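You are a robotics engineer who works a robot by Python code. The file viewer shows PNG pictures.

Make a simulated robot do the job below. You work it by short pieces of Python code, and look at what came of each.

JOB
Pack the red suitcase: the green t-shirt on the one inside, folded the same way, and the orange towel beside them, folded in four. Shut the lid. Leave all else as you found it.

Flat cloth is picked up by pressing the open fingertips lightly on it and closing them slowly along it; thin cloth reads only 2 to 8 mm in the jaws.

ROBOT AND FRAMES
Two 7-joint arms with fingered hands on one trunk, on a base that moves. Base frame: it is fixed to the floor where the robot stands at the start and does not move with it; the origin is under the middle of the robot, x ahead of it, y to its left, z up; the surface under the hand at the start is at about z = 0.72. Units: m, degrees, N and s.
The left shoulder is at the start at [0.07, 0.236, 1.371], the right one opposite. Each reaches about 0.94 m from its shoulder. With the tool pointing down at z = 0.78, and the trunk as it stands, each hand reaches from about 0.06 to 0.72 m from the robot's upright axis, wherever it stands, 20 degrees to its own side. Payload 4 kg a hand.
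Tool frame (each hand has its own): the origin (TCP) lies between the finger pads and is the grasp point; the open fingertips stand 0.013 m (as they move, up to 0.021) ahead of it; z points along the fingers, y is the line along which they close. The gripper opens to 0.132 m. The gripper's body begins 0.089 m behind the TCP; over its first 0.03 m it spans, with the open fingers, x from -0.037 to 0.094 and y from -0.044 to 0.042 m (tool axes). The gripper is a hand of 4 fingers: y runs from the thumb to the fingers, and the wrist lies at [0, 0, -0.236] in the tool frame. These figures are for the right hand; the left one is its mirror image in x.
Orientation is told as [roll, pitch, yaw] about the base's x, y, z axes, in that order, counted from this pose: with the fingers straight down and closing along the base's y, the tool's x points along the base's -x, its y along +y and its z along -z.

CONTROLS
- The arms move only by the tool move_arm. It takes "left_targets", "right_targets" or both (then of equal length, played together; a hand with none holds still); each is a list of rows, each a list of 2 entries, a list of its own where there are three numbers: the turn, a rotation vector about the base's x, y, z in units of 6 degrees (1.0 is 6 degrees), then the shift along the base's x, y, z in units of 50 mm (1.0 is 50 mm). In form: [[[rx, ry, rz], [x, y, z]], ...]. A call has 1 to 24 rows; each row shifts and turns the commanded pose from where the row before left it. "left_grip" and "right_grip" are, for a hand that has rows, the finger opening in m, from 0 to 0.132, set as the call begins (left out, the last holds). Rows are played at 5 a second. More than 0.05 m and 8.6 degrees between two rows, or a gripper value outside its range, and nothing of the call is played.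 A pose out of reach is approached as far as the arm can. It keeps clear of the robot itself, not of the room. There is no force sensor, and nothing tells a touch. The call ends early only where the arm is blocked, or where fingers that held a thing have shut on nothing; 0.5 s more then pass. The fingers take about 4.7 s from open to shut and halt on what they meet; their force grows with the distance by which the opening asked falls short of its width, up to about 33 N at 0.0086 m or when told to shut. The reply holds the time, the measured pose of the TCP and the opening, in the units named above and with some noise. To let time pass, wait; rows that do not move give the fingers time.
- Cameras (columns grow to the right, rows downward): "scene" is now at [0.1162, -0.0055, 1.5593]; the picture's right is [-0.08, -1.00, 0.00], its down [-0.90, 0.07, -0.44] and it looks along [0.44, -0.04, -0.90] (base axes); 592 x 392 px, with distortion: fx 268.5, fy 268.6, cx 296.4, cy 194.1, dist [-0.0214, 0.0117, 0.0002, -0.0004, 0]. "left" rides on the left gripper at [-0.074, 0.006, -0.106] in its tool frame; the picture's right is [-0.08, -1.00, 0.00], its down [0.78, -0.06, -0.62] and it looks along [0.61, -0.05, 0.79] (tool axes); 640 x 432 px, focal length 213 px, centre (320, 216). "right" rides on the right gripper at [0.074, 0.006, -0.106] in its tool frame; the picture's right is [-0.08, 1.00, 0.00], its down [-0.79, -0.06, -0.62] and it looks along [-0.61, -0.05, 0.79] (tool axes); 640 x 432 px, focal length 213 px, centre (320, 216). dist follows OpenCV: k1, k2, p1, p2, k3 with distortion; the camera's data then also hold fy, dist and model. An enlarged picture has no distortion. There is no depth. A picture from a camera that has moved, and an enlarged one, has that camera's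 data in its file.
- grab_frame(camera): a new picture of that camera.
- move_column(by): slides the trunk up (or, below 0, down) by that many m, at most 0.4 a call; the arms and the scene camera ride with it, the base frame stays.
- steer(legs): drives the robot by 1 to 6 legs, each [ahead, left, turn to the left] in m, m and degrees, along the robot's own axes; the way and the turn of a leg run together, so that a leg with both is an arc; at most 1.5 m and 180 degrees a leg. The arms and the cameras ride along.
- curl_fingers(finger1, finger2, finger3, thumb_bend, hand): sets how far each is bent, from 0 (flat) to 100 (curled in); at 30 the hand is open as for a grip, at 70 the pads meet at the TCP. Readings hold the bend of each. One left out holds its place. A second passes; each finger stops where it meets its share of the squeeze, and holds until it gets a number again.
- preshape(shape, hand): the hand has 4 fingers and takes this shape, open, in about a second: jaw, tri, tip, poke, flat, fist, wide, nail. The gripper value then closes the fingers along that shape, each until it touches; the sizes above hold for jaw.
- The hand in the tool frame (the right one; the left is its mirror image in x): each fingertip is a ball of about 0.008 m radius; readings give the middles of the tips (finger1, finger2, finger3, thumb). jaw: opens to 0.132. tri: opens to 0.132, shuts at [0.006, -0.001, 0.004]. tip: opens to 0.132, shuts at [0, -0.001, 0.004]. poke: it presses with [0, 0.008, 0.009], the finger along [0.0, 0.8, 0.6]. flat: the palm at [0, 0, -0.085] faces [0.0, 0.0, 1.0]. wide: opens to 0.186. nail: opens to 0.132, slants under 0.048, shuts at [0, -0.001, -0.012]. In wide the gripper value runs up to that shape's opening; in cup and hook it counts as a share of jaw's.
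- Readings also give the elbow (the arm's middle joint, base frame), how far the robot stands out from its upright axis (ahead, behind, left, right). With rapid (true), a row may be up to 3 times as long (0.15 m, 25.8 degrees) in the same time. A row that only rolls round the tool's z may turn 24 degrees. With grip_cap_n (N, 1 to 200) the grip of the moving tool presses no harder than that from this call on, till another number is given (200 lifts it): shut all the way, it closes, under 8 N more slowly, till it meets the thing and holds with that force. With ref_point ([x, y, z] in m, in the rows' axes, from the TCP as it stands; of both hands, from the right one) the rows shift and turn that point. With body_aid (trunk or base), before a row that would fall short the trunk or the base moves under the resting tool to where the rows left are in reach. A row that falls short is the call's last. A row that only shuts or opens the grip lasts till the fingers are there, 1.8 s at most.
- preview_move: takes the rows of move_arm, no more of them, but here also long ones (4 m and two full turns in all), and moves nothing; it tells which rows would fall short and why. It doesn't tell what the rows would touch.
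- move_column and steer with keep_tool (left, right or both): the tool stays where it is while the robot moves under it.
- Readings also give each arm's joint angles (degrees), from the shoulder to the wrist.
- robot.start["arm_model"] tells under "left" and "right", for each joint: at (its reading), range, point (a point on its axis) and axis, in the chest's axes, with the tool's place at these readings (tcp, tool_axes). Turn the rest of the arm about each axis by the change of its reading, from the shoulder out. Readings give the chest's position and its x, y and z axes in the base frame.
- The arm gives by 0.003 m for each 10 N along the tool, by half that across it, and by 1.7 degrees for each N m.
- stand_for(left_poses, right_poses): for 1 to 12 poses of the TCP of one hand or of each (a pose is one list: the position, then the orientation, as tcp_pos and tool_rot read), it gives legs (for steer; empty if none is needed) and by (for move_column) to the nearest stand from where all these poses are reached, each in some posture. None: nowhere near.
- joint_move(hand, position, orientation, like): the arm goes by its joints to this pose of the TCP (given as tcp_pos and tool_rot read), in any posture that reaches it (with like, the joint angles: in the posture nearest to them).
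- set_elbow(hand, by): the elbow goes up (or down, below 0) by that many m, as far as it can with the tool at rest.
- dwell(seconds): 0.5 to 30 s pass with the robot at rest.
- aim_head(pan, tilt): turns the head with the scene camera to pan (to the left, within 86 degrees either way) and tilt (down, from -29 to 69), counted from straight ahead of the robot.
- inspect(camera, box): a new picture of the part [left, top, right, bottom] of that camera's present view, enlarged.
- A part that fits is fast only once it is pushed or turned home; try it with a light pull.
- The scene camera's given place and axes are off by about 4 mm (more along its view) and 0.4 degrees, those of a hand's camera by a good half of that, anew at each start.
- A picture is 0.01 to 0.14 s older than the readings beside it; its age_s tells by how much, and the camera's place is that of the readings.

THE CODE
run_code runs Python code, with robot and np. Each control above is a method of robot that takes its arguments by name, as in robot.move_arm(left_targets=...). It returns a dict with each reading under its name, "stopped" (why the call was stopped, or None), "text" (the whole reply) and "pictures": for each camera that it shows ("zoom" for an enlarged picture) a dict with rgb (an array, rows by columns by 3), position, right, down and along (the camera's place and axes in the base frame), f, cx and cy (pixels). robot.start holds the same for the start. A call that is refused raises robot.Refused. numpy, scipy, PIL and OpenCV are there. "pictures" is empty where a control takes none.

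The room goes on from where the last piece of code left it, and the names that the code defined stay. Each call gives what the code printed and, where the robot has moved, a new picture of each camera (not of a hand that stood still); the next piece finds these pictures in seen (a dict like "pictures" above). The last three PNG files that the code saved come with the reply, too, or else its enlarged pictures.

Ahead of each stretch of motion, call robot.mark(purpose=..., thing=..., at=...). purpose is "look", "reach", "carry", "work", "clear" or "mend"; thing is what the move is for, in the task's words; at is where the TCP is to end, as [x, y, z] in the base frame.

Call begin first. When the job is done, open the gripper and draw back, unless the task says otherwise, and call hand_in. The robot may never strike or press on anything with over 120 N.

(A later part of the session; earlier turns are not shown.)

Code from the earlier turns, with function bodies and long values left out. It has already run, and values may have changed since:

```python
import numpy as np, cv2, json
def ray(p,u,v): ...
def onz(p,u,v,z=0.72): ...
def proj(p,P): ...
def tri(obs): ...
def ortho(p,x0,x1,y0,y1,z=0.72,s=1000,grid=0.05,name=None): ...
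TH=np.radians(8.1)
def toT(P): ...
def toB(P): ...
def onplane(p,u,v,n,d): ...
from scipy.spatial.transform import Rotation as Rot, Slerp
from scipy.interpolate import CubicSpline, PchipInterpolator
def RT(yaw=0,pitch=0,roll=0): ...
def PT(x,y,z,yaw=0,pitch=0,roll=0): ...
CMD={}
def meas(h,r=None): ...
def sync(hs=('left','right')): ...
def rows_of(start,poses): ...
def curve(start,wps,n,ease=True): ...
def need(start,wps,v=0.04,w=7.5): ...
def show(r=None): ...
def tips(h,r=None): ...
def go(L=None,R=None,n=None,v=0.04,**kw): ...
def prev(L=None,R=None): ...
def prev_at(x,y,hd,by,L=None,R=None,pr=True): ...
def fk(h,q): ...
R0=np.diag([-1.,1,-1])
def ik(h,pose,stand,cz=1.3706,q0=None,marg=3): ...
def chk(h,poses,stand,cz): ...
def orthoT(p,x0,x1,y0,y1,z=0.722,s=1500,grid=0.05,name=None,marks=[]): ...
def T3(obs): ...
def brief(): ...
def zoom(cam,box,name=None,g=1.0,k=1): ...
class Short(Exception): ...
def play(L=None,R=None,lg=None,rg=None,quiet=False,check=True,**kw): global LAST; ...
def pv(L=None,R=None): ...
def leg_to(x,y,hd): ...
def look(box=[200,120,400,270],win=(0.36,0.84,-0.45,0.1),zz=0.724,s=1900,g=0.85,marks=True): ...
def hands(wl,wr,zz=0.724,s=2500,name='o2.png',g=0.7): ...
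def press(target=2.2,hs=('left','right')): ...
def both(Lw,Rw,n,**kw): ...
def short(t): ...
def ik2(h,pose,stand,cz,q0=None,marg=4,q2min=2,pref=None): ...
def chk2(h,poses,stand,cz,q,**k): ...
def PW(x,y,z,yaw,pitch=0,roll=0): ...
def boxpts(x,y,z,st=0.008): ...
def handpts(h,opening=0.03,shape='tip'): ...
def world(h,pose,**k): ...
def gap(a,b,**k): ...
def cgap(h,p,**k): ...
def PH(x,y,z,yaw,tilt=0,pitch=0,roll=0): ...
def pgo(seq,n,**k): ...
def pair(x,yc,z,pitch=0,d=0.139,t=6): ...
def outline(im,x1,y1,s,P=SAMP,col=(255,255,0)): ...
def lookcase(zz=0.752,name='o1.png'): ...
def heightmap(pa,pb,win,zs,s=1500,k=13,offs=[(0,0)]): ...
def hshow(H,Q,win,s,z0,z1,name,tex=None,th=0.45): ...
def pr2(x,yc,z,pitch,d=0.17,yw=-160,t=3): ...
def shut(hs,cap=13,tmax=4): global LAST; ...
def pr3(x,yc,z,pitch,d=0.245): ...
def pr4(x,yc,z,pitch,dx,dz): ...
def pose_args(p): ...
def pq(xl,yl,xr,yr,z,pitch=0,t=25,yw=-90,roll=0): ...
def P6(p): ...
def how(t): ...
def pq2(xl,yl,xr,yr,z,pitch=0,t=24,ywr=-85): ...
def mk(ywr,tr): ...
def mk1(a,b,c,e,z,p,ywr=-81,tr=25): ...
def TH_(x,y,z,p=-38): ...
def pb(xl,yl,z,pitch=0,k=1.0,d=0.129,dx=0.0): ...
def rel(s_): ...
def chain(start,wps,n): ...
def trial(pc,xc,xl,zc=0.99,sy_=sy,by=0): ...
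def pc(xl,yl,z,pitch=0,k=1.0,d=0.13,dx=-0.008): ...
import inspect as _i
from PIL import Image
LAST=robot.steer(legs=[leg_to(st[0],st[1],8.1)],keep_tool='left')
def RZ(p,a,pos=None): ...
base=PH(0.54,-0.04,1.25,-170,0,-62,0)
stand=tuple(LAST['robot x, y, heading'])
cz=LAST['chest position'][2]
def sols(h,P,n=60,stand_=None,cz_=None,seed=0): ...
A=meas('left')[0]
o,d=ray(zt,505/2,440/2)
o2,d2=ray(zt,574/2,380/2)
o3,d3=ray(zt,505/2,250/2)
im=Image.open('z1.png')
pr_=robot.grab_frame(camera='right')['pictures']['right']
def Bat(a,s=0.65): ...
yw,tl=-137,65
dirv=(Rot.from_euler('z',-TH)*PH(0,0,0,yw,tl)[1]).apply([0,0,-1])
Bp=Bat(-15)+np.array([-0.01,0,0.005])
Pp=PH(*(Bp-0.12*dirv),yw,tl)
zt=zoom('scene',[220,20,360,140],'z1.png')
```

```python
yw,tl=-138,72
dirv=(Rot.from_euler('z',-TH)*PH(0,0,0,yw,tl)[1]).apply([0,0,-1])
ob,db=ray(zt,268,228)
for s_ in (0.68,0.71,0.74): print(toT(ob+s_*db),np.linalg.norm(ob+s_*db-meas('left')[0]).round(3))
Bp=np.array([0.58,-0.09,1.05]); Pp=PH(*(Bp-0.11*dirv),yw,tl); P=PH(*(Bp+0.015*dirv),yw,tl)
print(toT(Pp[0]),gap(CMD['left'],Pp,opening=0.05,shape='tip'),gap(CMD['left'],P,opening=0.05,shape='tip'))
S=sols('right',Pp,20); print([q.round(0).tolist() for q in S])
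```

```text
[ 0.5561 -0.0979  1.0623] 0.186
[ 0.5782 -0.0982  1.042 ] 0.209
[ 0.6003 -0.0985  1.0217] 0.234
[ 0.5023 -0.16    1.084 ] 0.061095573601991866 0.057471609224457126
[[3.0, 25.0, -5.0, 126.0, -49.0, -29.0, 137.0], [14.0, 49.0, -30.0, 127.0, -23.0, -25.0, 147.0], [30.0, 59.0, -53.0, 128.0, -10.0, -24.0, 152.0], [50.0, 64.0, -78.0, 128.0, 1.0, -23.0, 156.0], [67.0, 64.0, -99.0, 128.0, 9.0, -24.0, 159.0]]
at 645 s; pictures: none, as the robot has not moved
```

```python
def fkT(h,q):
    x,y,hd=LAST['robot x, y, heading']; Q=Rot.from_euler('z',hd,degrees=True)
    a,B,_=fk(h,q); return (Q.apply(a+np.array([0.0036,0,LAST['chest position'][2]]))+np.array([x,y,0]),Q*Rot.from_matrix(B@R0.T))
qa=np.array(LAST['right_joint angles']); qb=np.array([14,49,-30,127,-23,-25,147.])
for t in np.linspace(0,1,9):
    p=fkT('right',qa+(qb-qa)*t); print(toT(p[0]),round(gap(CMD['left'],p,opening=0.05,shape='tip'),3))
```

```text
[ 0.4423 -0.2955  0.9926] 0.185
[ 0.4718 -0.3482  1.009 ] 0.175
[ 0.5086 -0.3853  1.0494] 0.166
[ 0.546 -0.394  1.103] 0.145
[ 0.5759 -0.3698  1.1536] 0.119
[ 0.5908 -0.3186  1.1842] 0.094
[ 0.5857 -0.2547  1.1832] 0.066
[ 0.5579 -0.1971  1.1479] 0.047
[ 0.5075 -0.1637  1.0861] 0.061
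at 645 s; pictures: none, as the robot has not moved
```

```python
robot.mark(purpose='reach',thing='orange towel',at=[float(v) for v in P[0]])
pos,ori=pose_args(Pp)
LAST=robot.joint_move(hand='right',position=pos,orientation=ori,like=[14,49,-30,127,-23,-25,147]); sync(['right']); show()
zt=zoom('scene',[220,20,360,140],'z1.png')
zr=zoom('right',[160,40,480,256],'z2.png')
```

```text
t 650.4 stopped None base [-0.0448, -0.089, 8.1] chest z 1.3342
  left T [ 0.5307 -0.0418  1.2366] rpy [  17.9   60.5 -174.7] err mm [ 1.  -1.7  0.6] w 0.0 bend [27.0, 69.0, 27.0, 70.0] q [131.2, 26.7, -118.0, 130.7, -55.8, -39.3, 94.9]
  right T [ 0.5021 -0.1599  1.0842] rpy [  -0.6   72.  -138.6] err mm [0. 0. 0.] w 0.0401 bend [0.0, 58.0, 0.0, 58.0] q [15.1, 48.6, -31.5, 127.4, -22.9, -25.7, 146.9]
at 650 s; pictures: scene, right, z1.png, z2.png
```

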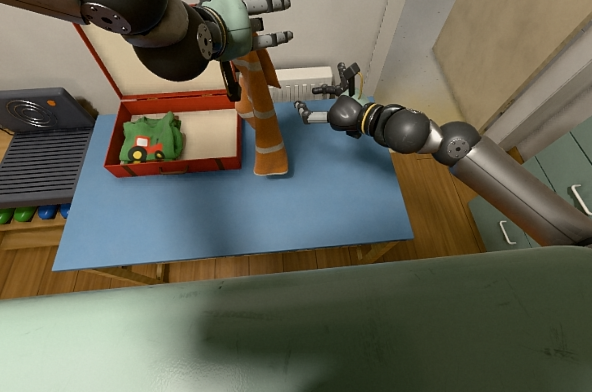

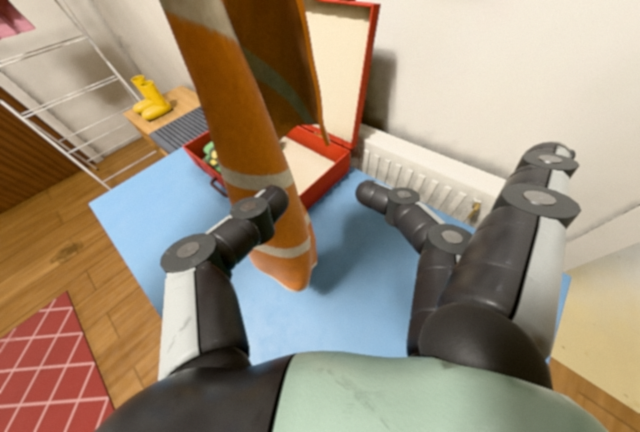

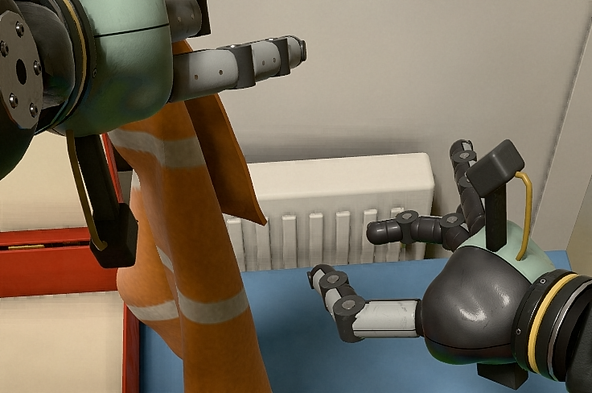

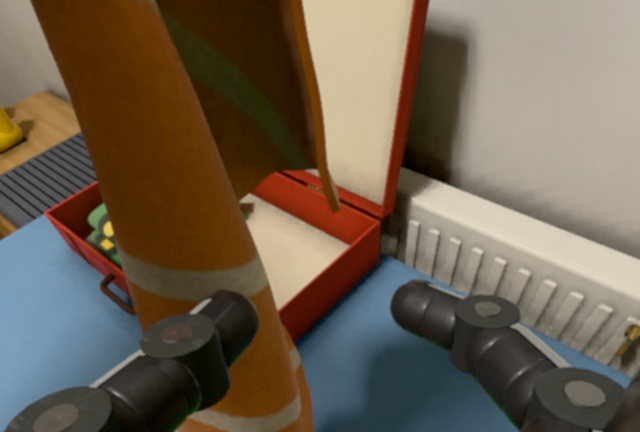

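```python
Bt,e=T3([(zt,265,224),(zr,336,210)]); print('B',Bt,e,np.linalg.norm(toB(Bt)-meas('left')[0]))
# edge points by epipolar search
def epi(c1,uv,c2,pts):
    best=min((T3([(c1,*uv),(c2,*p)])[1][0],i) for i,p in enumerate(pts)); return T3([(c1,*uv),(c2,*pts[best[1]])])
edge=[tuple(np.array(a)*(1-t)+np.array(b)*t) for a,b in (((336,210),(322,165)),((322,165),(312,90)),((312,90),(297,0))) for t in np.linspace(0,1,30)]
for uv in ((256,200),(247,170),(235,135)): print(uv,epi(zt,uv,zr,edge))
low=[tuple(np.array(a)*(1-t)+np.array(b)*t) for a,b in (((336,210),(318,170)),((318,170),(275,172)),((275,172),(238,198))) for t in np.linspace(0,1,30)]
for uv in ((245,219),(225,213)): print('long',uv,epi(zt,uv,zr,low))
```

```text
B [ 0.583  -0.0967  1.045 ] [0.0026 0.0026] 0.20608296994379405
(256, 200) (array([ 0.5846, -0.0915,  1.0628]), array([0., 0.]))
(247, 170) (array([ 0.5857, -0.0868,  1.0886]), array([0.0001, 0.0001]))
(235, 135) (array([ 0.5898, -0.0805,  1.1137]), array([0.0002, 0.0002]))
long (245, 219) (array([ 0.6009, -0.0818,  1.0311]), array([0.0001, 0.0001]))
long (225, 213) (array([ 0.6131, -0.0662,  1.0273]), array([0., 0.]))
at 650 s; pictures: none, as the robot has not moved
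```

```python
yw,tl=-125,72
dirv=(Rot.from_euler('z',-TH)*PH(0,0,0,yw,tl)[1]).apply([0,0,-1])
G=np.array([0.5955,-0.0825,1.055])
P1=PH(*(G-0.06*dirv),yw-2,tl); P2=PH(*(G-0.004*dirv),yw,tl)
print(gap(CMD['left'],P2,opening=0.035,shape='tip'))
go(None,[P1,P2],n=8,rg=0.034)
zt=zoom('scene',[240,40,340,120],'z1.png')
zr=zoom('right',[220,100,420,235],'z2.png')
```

```text
0.05709572485472618
t 652.5 stopped None base [-0.0448, -0.089, 8.1] chest z 1.3352
  left T [ 0.5309 -0.0409  1.237 ] rpy [  18.    60.5 -174.6] err mm [ 1.1 -0.8  1. ] w 0.0 bend [27.0, 69.0, 27.0, 70.0] q [131.2, 26.7, -118.0, 130.9, -55.9, -39.5, 95.1]
  right T [ 0.594  -0.0847  1.0571] rpy [   0.1   72.1 -125.2] err mm [0.5 1.  0.9] w 0.0353 bend [0.0, 60.0, 0.0, 59.0] q [34.1, 33.6, -40.4, 99.5, -33.6, -10.1, 139.6]
at 654 s; pictures: scene, right, z1.png, z2.png
```

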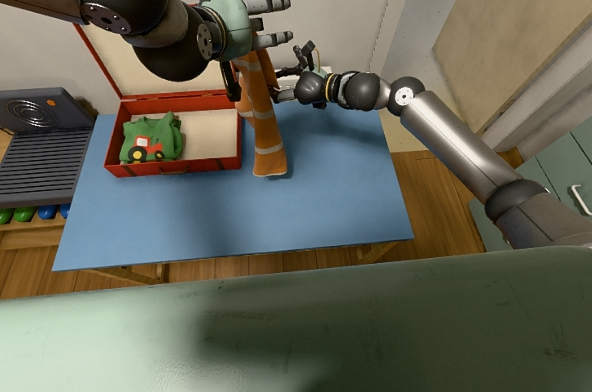

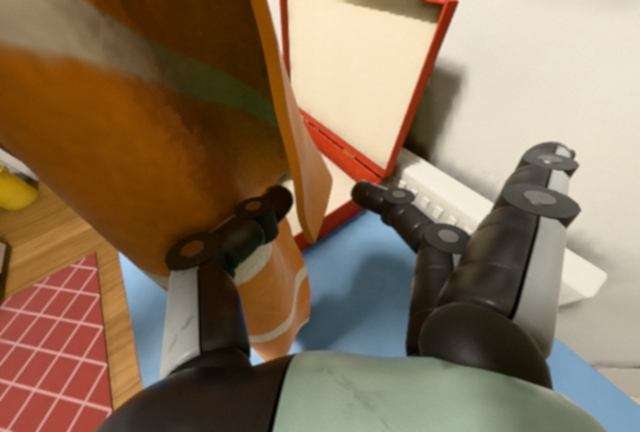

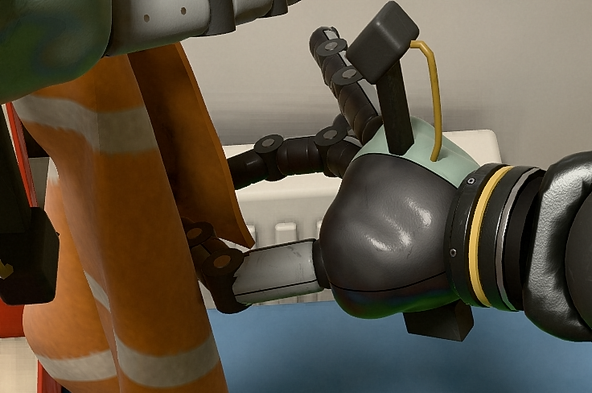

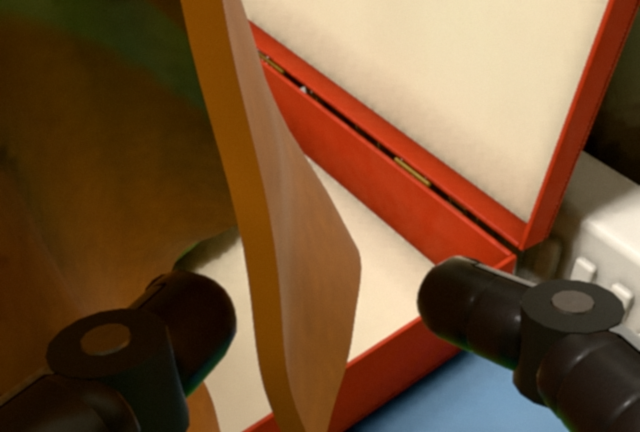

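```python
shut(['right'],cap=14)
zt=zoom('scene',[240,40,340,120],'z1.png')
zr=zoom('right',[220,100,420,270],'z2.png')
```

```text
657.6  | l cmd z 1.2360 dz 0.6 tipz [3.6 5.  4.3 3.7] tipy [78.   9.2 77.7 -9.4] w 0.0000 | r cmd z 1.0562 dz 0.4 tipz [-2.8  6.9 -3.2  5.4] tipy [ 91.    7.6  90.7 -10.2] w 0.0000
at 658 s; pictures: scene, right, z1.png, z2.png
```

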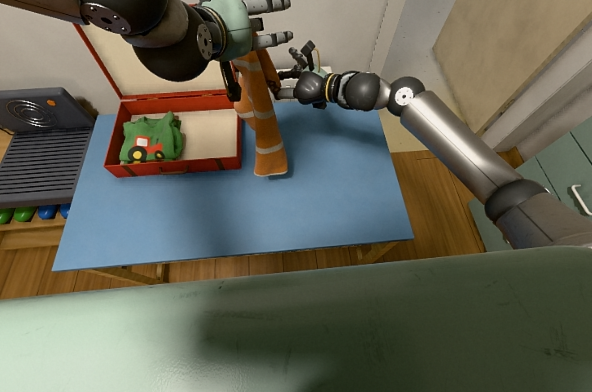

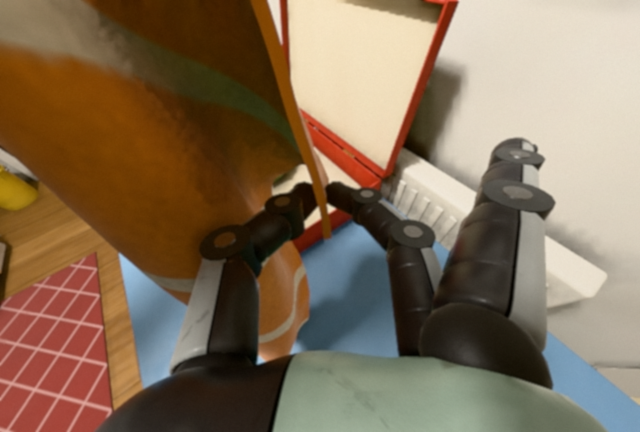

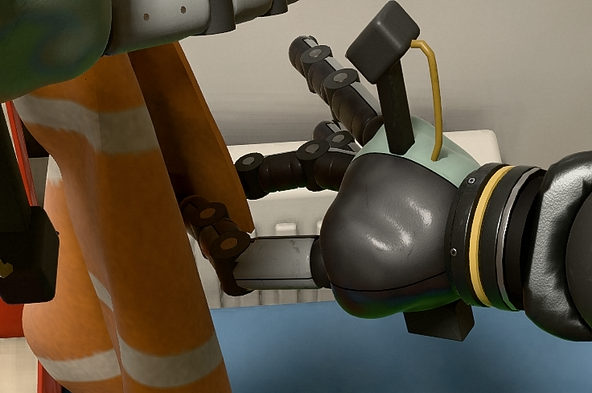

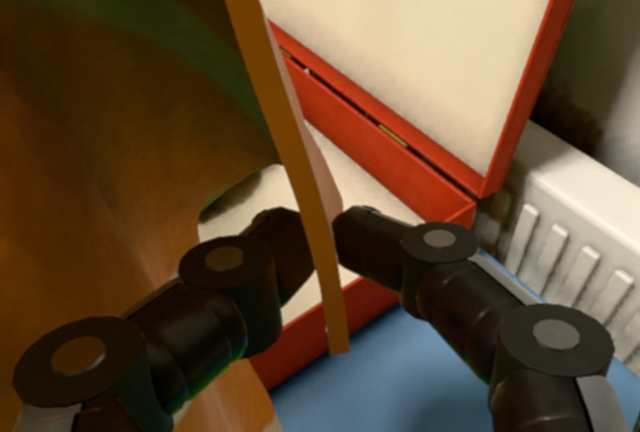

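```python
def tw(cx,cy,z,phi,pL,tR,pR,d=0.2,dz=0.0,yL=-172,yR=-97):
    u=Rot.from_euler('z',phi,degrees=True).apply([0,1,0]); c=np.array([cx,cy,z])
    return RZ(PH(0,0,0,yL,0,pL),phi,c+u*d/2+[0,0,dz/2]),RZ(PH(0,0,0,yR,tR,pR),phi,c-u*d/2-[0,0,dz/2])
def pvs(seq,n=20,start=None):
    def cv(st,wps):
        ps=[st]+list(wps); s=np.linspace(0,1,len(ps)); t=np.arange(1,n+1)/n
        f=PchipInterpolator(s,np.array([p[0] for p in ps])); sl=Slerp(s,Rot.concatenate([p[1] for p in ps]))
        return [(f(a),sl(a)) for a in t]
    L=cv(CMD['left'],[s[0] for s in seq]); R=cv(CMD['right'],[s[1] for s in seq])
    return pv(L,R),round(min(gap(a,b,opening=0.004,shape='tip') for a,b in zip(L[::2],R[::2])),3)
for phi in (-60,-75,-90):
    seq=[tw(0.555,-0.12,1.165,-10,-60,62,-15,0.14,0.12),tw(0.55,-0.17,1.17,-30,-58,52,-8,0.185,0.03),tw(0.52,-0.24,1.17,phi,-55,45,0,0.195),
         tw(0.50,-0.14,1.05,phi,-50,42,0,0.195),tw(0.50,-0.02,0.94,phi,-45,40,0,0.195),tw(0.50,-0.13,0.87,phi,-25,30,15,0.195),tw(0.50,-0.225,0.755,phi,-5,20,30,0.195)]
    print(phi,pvs(seq,24))
```

```text
-60 ("left hand would fall short: row 24 (row 24: the arm would meet the robot's body; short by 0.039 m and 5.0 degrees; the last pose is in reach with the  | right hand would fall short: row 8, 9, 10, 11, 12, 13, 14, 15, 16, 17, 18, 19, 20, 21 (row 8: joint 5, 7 at its end (1 is at the shoulder); short by 0", np.float64(0.042))
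-75 ('left hand would fall short: row 23, 24 (row 23: joint 3 at its end (1 is at the shoulder); short by 0.015 m and 2.0 degrees; the last pose is in reach | right hand would fall short: row 8, 9, 10, 11, 12, 13, 14, 15, 16, 17, 18, 19, 20, 21, 22 (row 8: joint 5, 7 at its end (1 is at the shoulder); short ', np.float64(0.042))
-90 ('left hand would fall short: row 23, 24 (row 23: joint 3 at its end (1 is at the shoulder); short by 0.043 m and 6.0 degrees; no clear posture reaches  | right hand would fall short: row 8, 9, 10, 11, 12, 13, 14, 15, 16, 17, 18, 19, 20, 21, 22 (row 8: joint 5, 7 at its end (1 is at the shoulder); short ', np.float64(0.04))
at 658 s; pictures: scene
```

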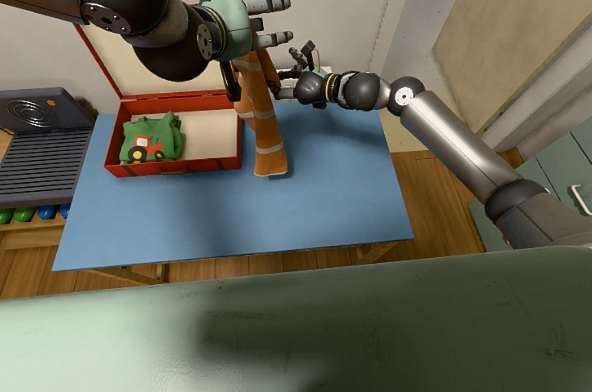

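```python
for yR,tR in ((-105,45),(-115,45),(-105,55)):
  for cy in (-0.15,-0.12):
    seq=[tw(0.57,-0.10,1.165,15,-60,65,0,0.14,0.12,yL=-195,yR=-135),tw(0.59,-0.13,1.17,3,-58,55,0,0.185,0.03,yL=-180,yR=-115),tw(0.60,cy,1.17,0,-55,tR,0,0.195,yR=yR),
         tw(0.52,cy,1.05,0,-50,tR,0,0.195,yR=yR),tw(0.41,cy,0.94,0,-45,tR-5,0,0.195,yR=yR),tw(0.51,cy,0.87,0,-25,tR-12,5,0.195,yR=yR),tw(0.61,cy,0.755,0,-8,tR-20,12,0.195,yR=yR+8)]
    print(yR,tR,cy,pvs(seq,24))
```

```text
-105 45 -0.15 ('left hand would fall short: row 24 (row 24: joint 3 at its end (1 is at the shoulder); short by 0.004 m and 0.0 degrees; another posture of the arm re | right hand would fall short: row 24 (row 24: joint 3 at its end (1 is at the shoulder); short by 0.021 m and 2.0 degrees; the last pose is in reach wi', np.float64(0.043))
-105 45 -0.12 ('right hand would fall short: row 24 (row 24: joint 3 at its end (1 is at the shoulder); short by 0.021 m and 2.0 degrees; the last pose is in reach wi', np.float64(0.043))
-115 45 -0.15 ('left hand would fall short: row 24 (row 24: joint 3 at its end (1 is at the shoulder); short by 0.004 m and 0.0 degrees; another posture of the arm re | right hand would fall short: row 24 (row 24: joint 3, 7 at its end (1 is at the shoulder); short by 0.007 m and 1.0 degrees; the last pose is in reach', np.float64(0.043))
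-115 45 -0.12 ('right hand would fall short: row 24 (row 24: joint 3, 7 at its end (1 is at the shoulder); short by 0.008 m and 1.0 degrees; the last pose is in reach', np.float64(0.043))
-105 55 -0.15 ('left hand would fall short: row 24 (row 24: joint 3 at its end (1 is at the shoulder); short by 0.004 m and 0.0 degrees; another posture of the arm re | right hand would fall short: row 24 (row 24: the arm is stretched; short by 0.024 m and 2.0 degrees; the last pose is in reach with the trunk moved by', np.float64(0.043))
-105 55 -0.12 ('right hand would fall short: row 24 (row 24: joint 7 at its end (1 is at the shoulder); short by 0.022 m and 2.0 degrees; the last pose is in reach wi', np.float64(0.043))
at 658 s; pictures: scene
```

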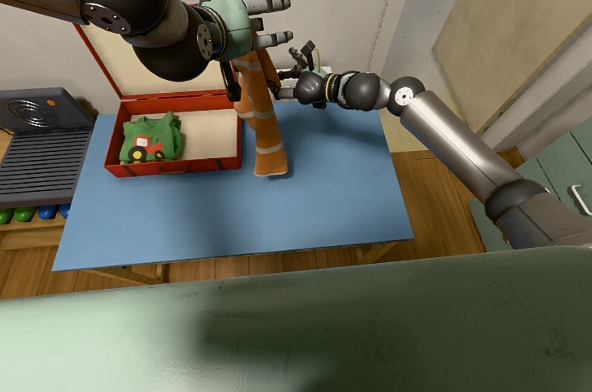

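```python
seq=[tw(0.565,-0.10,1.165,15,-60,65,0,0.14,0.12,yL=-195,yR=-135),tw(0.57,-0.13,1.175,3,-60,55,0,0.185,0.03,yL=-180,yR=-115),tw(0.57,-0.145,1.18,0,-60,48,0,0.195,yR=-105)]
for s_ in seq: print(np.linalg.norm(s_[0][0]-s_[1][0]).round(3))
print(pvs(seq,12))
robot.mark(purpose='work',thing='orange towel',at=[float(v) for v in seq[-1][0][0]])
pgo(seq,12)
zt=zoom('scene',[200,10,420,200],'z1.png')
im=Image.open('z1.png'); im.resize((im.width*2,im.height*2),Image.LANCZOS).save('z1.png')
```

```text
0.184
0.187
0.195
('every row is in reach', np.float64(0.042))
t 661.1 stopped None base [-0.0448, -0.089, 8.1] chest z 1.3335
  left T [ 0.57   -0.0479  1.1802] rpy [  13.    59.1 -164.8] err mm [ 0.1 -0.4  0.2] w 0.0 bend [27.0, 69.0, 27.0, 70.0] q [127.1, 7.4, -123.7, 117.4, -67.3, -36.8, 117.3]
  right T [ 0.5703 -0.2427  1.1801] rpy [   0.2   48.  -104.8] err mm [ 0.3 -0.1  0.1] w 0.0 bend [17.0, 69.0, 17.0, 70.0] q [74.4, 47.7, -51.3, 86.9, -77.8, 17.1, 145.1]
at 662 s; pictures: scene, right, left, z1.png
```

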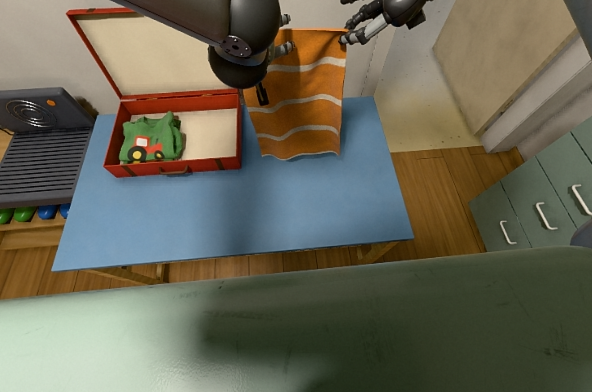

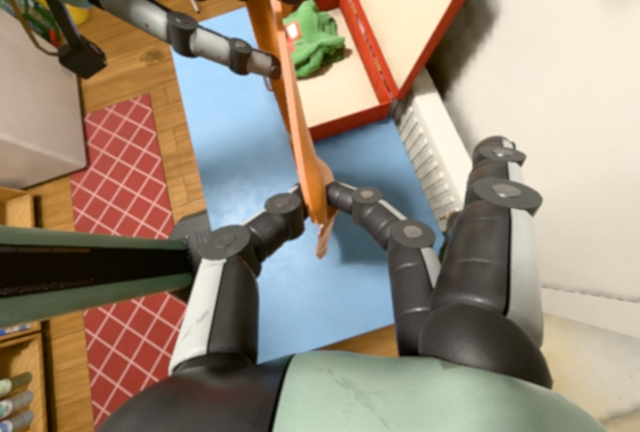

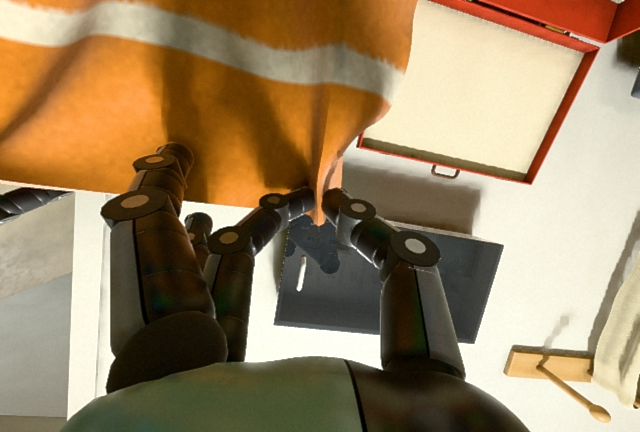

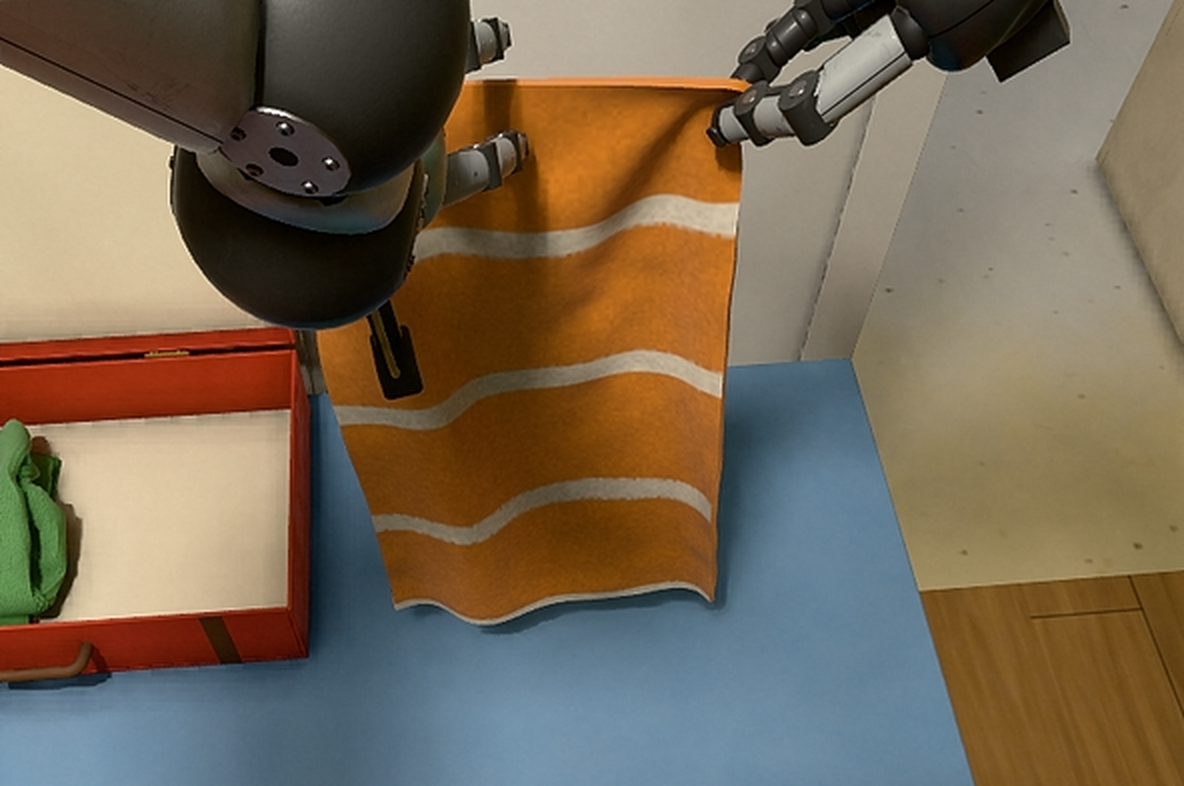

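```python
pr_=robot.grab_frame(camera='right')['pictures']['right']
print('bottom right',T3([(zt,713/2,602/2),(pr_,320,257)]))
def onX(cam,u,v,X):
    o_,d_=ray(cam,u,v); o_=toT(o_); d_=Rot.from_euler('z',-TH).apply(d_); return (o_+d_*(X-o_[0])/d_[0]).round(3)
for nm,uv in (('BL',(395,608)),('BR',(713,602)),('mid',(600,592)),('TR',(745,88)),('s1',(738,220)),('s2',(722,385)),('s3',(712,508)),('s2L',(337,415))):
    print(nm,onX(zt,uv[0]/2,uv[1]/2,0.57))
```

```text
bottom right (array([ 0.5386, -0.2733,  0.7916]), array([0.0014, 0.0014]))
BL [ 0.57  -0.021  0.767]
BR [ 0.57  -0.287  0.743]
mid [ 0.57  -0.189  0.77 ]
TR [ 0.57  -0.237  1.187]
s1 [ 0.57  -0.246  1.114]
s2 [ 0.57  -0.256  0.993]
s3 [ 0.57  -0.268  0.869]
s2L [ 0.57  -0.009  0.988]
at 664 s; pictures: none, as the robot has not moved
```

```python
cy=-0.145
def lay1(tRs,yR=-105,pRs=(0,0,0,0,0,0,5,10)):
    X=(0.615,0.595,0.53,0.44,0.365,0.43,0.52,0.572); Z=(1.155,1.112,1.058,0.99,0.925,0.895,0.83,0.752); PL=(-58,-56,-54,-50,-45,-35,-18,-4)
    return [tw(x,cy,z_,0,pl,t,pr,0.195,yR=yR) for x,z_,pl,t,pr in zip(X,Z,PL,tRs,pRs)]
for tRs,yR in (((48,)*5+(40,30,22),-105),((44,40,36,32,30,28,24,20),-105),((44,40,36,32,30,28,24,20),-97),((50,52,52,52,50,45,40,35),-110)):
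    print(pvs(lay1(tRs,yR),24))
seq=lay1((44,40,36,32,30,28,24,20),-105)
q=np.array(LAST['right_joint angles']); chk2('right',[s[1] for s in seq],stand,cz,q)
q=np.array(LAST['left_joint angles']); chk2('left',[s[0] for s in seq],stand,cz,q)
```

```text
('every row is in reach', np.float64(0.064))
('every row is in reach', np.float64(0.065))
('every row is in reach', np.float64(0.065))
('every row is in reach', np.float64(0.063))
   [ 0.615  -0.2425  1.155 ] [ 80.  41. -59.  71. -80.  16. 136.] 0.0 0.0 elbow [ 0.35 -0.44 -0.03]
   [ 0.595  -0.2425  1.112 ] [ 76.  43. -60.  77. -78.  12. 139.] 0.0 0.0 elbow [ 0.34 -0.45 -0.05]
   [ 0.53   -0.2425  1.058 ] [ 67.  50. -59.  95. -74.   7. 146.] 0.0 0.0 elbow [ 0.3  -0.48 -0.08]
   [ 0.44   -0.2425  0.99  ] [ 57.  58. -61. 113. -68.  -1. 152.] 0.0 0.0 elbow [ 0.25 -0.52 -0.1 ]
   [ 0.365  -0.2425  0.925 ] [ 46.  64. -65. 123. -58. -10. 151.] 0.0 0.0 elbow [ 0.21 -0.53 -0.11]
   [ 0.43   -0.2425  0.895 ] [ 50.  55. -67. 107. -61.  -9. 145.] 0.0 0.0 elbow [ 0.25 -0.5  -0.13]
   [ 0.52   -0.2425  0.83  ] [ 58.  36. -74.  71. -65.  -2. 133.] 0.0 0.0 elbow [ 0.33 -0.42 -0.15]
   [ 0.572  -0.2425  0.752 ] [  68.    8. -120.   25.  -48.   37.  138.] 0.0 0.0 elbow [ 0.38 -0.26 -0.14]
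   [ 0.615  -0.0475  1.155 ] [ 122.    7. -127.  107.  -58.  -36.  106.] 0.0 0.0 elbow [0.37 0.25 0.17]
   [ 0.595  -0.0475  1.112 ] [ 119.    6. -128.  109.  -59.  -38.  110.] 0.0 0.0 elbow [0.38 0.25 0.15]
   [ 0.53   -0.0475  1.058 ] [ 113.    2. -128.  116.  -69.  -44.  125.] 0.0 0.0 elbow [0.39 0.22 0.12]
   [ 0.44   -0.0475  0.99  ] [ 101.    2. -125.  124.  -80.  -51.  136.] 4.8 4.0 elbow [0.41 0.22 0.05]
   [ 0.365  -0.0475  0.925 ] [  91.    2. -127.  126.  -80.  -56.  138.] 9.6 7.9 elbow [ 0.41  0.22 -0.01]
   [ 0.43   -0.0475  0.895 ] [  91.    5. -126.  113.  -67.  -45.  117.] 0.0 0.0 elbow [ 0.42  0.24 -0.01]
   [ 0.52   -0.0475  0.83  ] [  87.    6. -127.   83.  -49.  -16.   85.] 0.0 0.0 elbow [ 0.41  0.25 -0.03]
   [ 0.572  -0.0475  0.752 ] [ 55.   2. -67.  37. -61. -36.  24.] 7.3 4.0 elbow [ 0.36  0.22 -0.19]
at 664 s; pictures: scene
```

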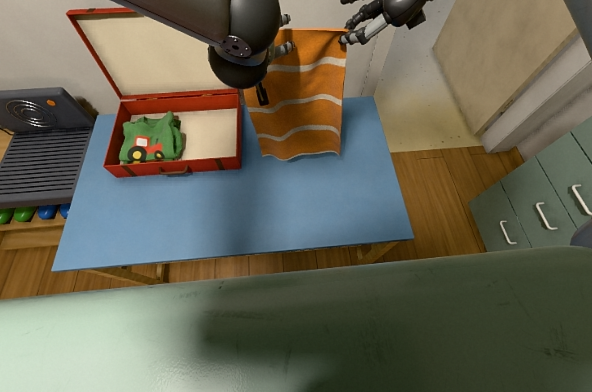

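```python
seq=lay1((46,43,40,37,35,31,26,22),-103)
robot.mark(purpose='work',thing='orange towel',at=[float(v) for v in seq[4][0][0]])
pgo(seq[:5],20)
zt=zoom('scene',[200,90,420,250],'z1.png')
im=Image.open('z1.png'); im.resize((im.width*2,im.height*2),Image.LANCZOS).save('z1.png')
```

```text
t 668.3 stopped None base [-0.0448, -0.089, 8.1] chest z 1.3356
  left T [ 0.3642 -0.0478  0.9251] rpy [   8.    44.4 -168.7] err mm [-0.8 -0.4  0.1] w 0.0 bend [27.0, 69.0, 27.0, 70.0] q [98.8, -22.0, -139.5, 124.9, -84.3, -46.0, 167.8]
  right T [ 0.3645 -0.2425  0.9249] rpy [   0.    35.3 -102.9] err mm [-0.5 -0.  -0.1] w 0.0 bend [17.0, 69.0, 17.0, 70.0] q [49.6, 66.5, -72.3, 121.6, -49.3, -5.1, 145.5]
at 669 s; pictures: scene, right, left, z1.png
```

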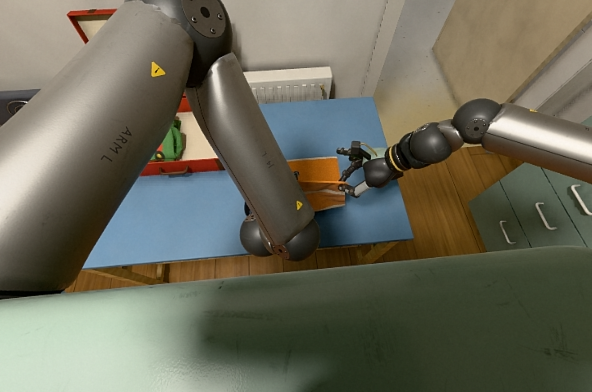

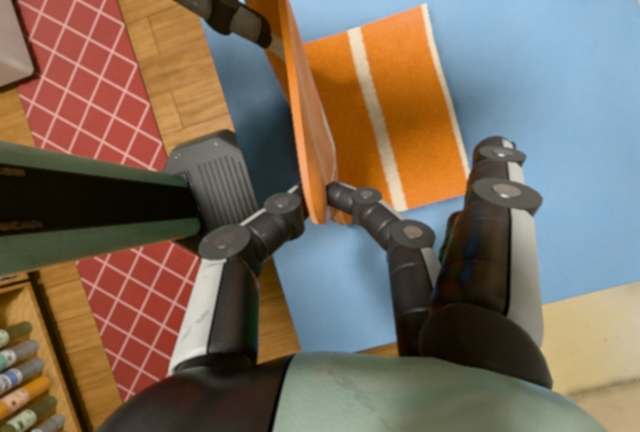

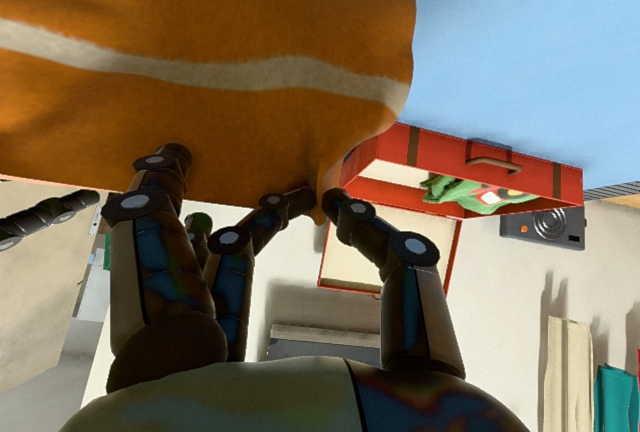

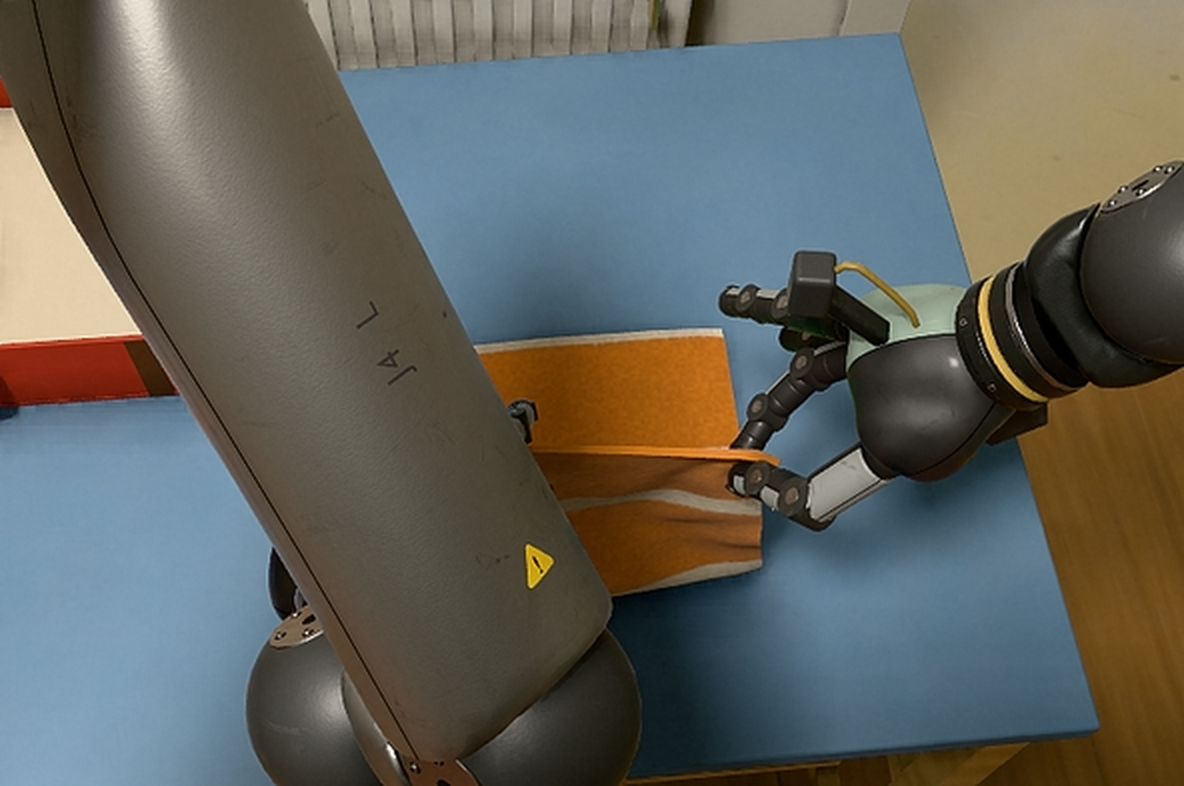

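```python
zr=zoom('right',[260,0,560,225],'z2.png')
pr_=robot.grab_frame(camera='right')['pictures']['right']
print('far right (scene)',toT(onz(zt,722/2,329/2,0.727)),'edge pt',toT(onz(zt,480/2,346/2,0.727)))
print('far left (rcam)',toT(onz(pr_,426,4,0.727)),'stripe L',toT(onz(pr_,355,28,0.727)),'stripe R',toT(onz(pr_,401,210,0.727)),'edge',toT(onz(pr_,470,175,0.727)))
print(LAST['left_elbow'],toT(LAST['left_elbow']))
im=orthoT(pr_,0.33,0.65,-0.35,0.08,z=0.727,s=2500); Image.fromarray(im).save('o1.png')
print(pvs(seq[5:],12))
```

```text
far right (scene) [ 0.5765 -0.2803  0.727 ] edge pt [ 0.5767 -0.1045  0.727 ]
far left (rcam) [ 0.5846 -0.0074  0.727 ] stripe L [ 0.4795 -0.0069  0.727 ] stripe R [ 0.472  -0.2819  0.727 ] edge [ 0.5819 -0.2606  0.727 ]
[0.3208, 0.0459, 1.36] [0.3241 0.0002 1.36  ]
('every row is in reach', np.float64(0.066))
at 669 s; pictures: scene, z2.png, o1.png
```

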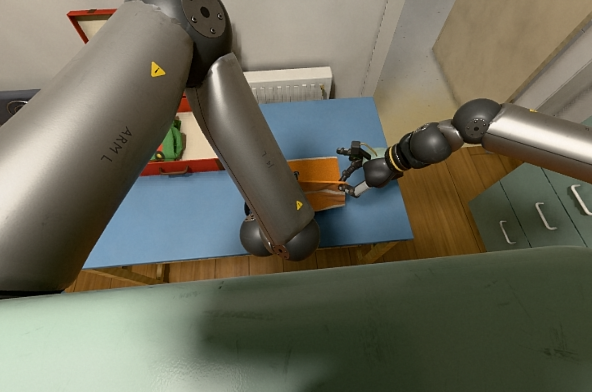

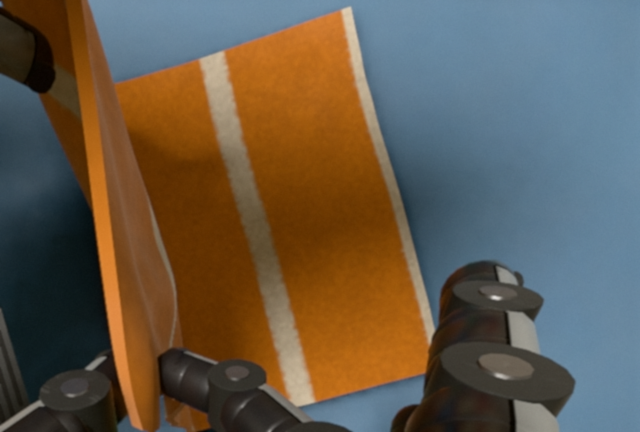

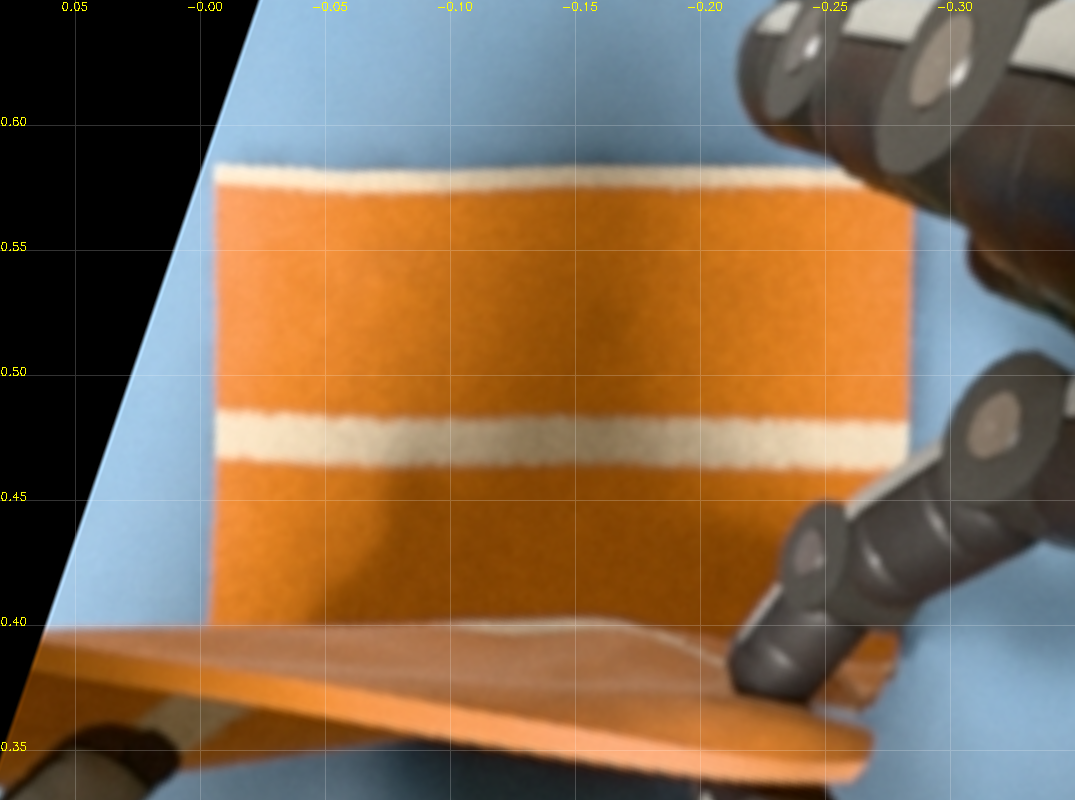

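```python
seq2=[tw(0.43,-0.157,0.897,0,-35,31,0,0.195,yR=-101),tw(0.515,-0.168,0.835,0,-18,26,0,0.195,yR=-98),tw(0.555,-0.172,0.775,0,-6,22,2,0.195,yR=-95,yL=-175)]
fin=tw(0.565,-0.172,0.754,0,-3,20,2,0.195,yR=-95,yL=-176)
print(pvs(seq2+[fin],14))
robot.mark(purpose='work',thing='orange towel',at=[float(v) for v in fin[0][0]])
pgo(seq2,11)
zt=look(box=[220,120,380,240],win=(0.33,0.66,-0.36,0.06),zz=0.731,s=2500)
for h in ('left','right'):
    p=robot.grab_frame(camera=h)['pictures'][h]
    Image.fromarray((255*(p['rgb']/255)**0.8).astype(np.uint8)).resize((1280,864)).save(h+'.png')
```

```text
('every row is in reach', np.float64(0.066))
t 671.8 stopped None base [-0.0448, -0.089, 8.1] chest z 1.3346
  left T [ 0.5549 -0.0748  0.7748] rpy [   0.2    6.  -174.9] err mm [-0.1 -0.3 -0.2] w 0.0 bend [27.0, 69.0, 27.0, 70.0] q [76.6, -5.8, -125.5, 46.2, -52.6, 6.6, 65.7]
  right T [ 0.5557 -0.2697  0.7748] rpy [ -2.1  21.9 -95.6] err mm [ 0.8 -0.1 -0.2] w 0.0 bend [17.0, 70.0, 17.0, 70.0] q [62.5, 26.0, -85.6, 46.9, -60.3, 8.7, 112.4]
at 672 s; pictures: scene, right, left, o1.png, left.png, right.png
```

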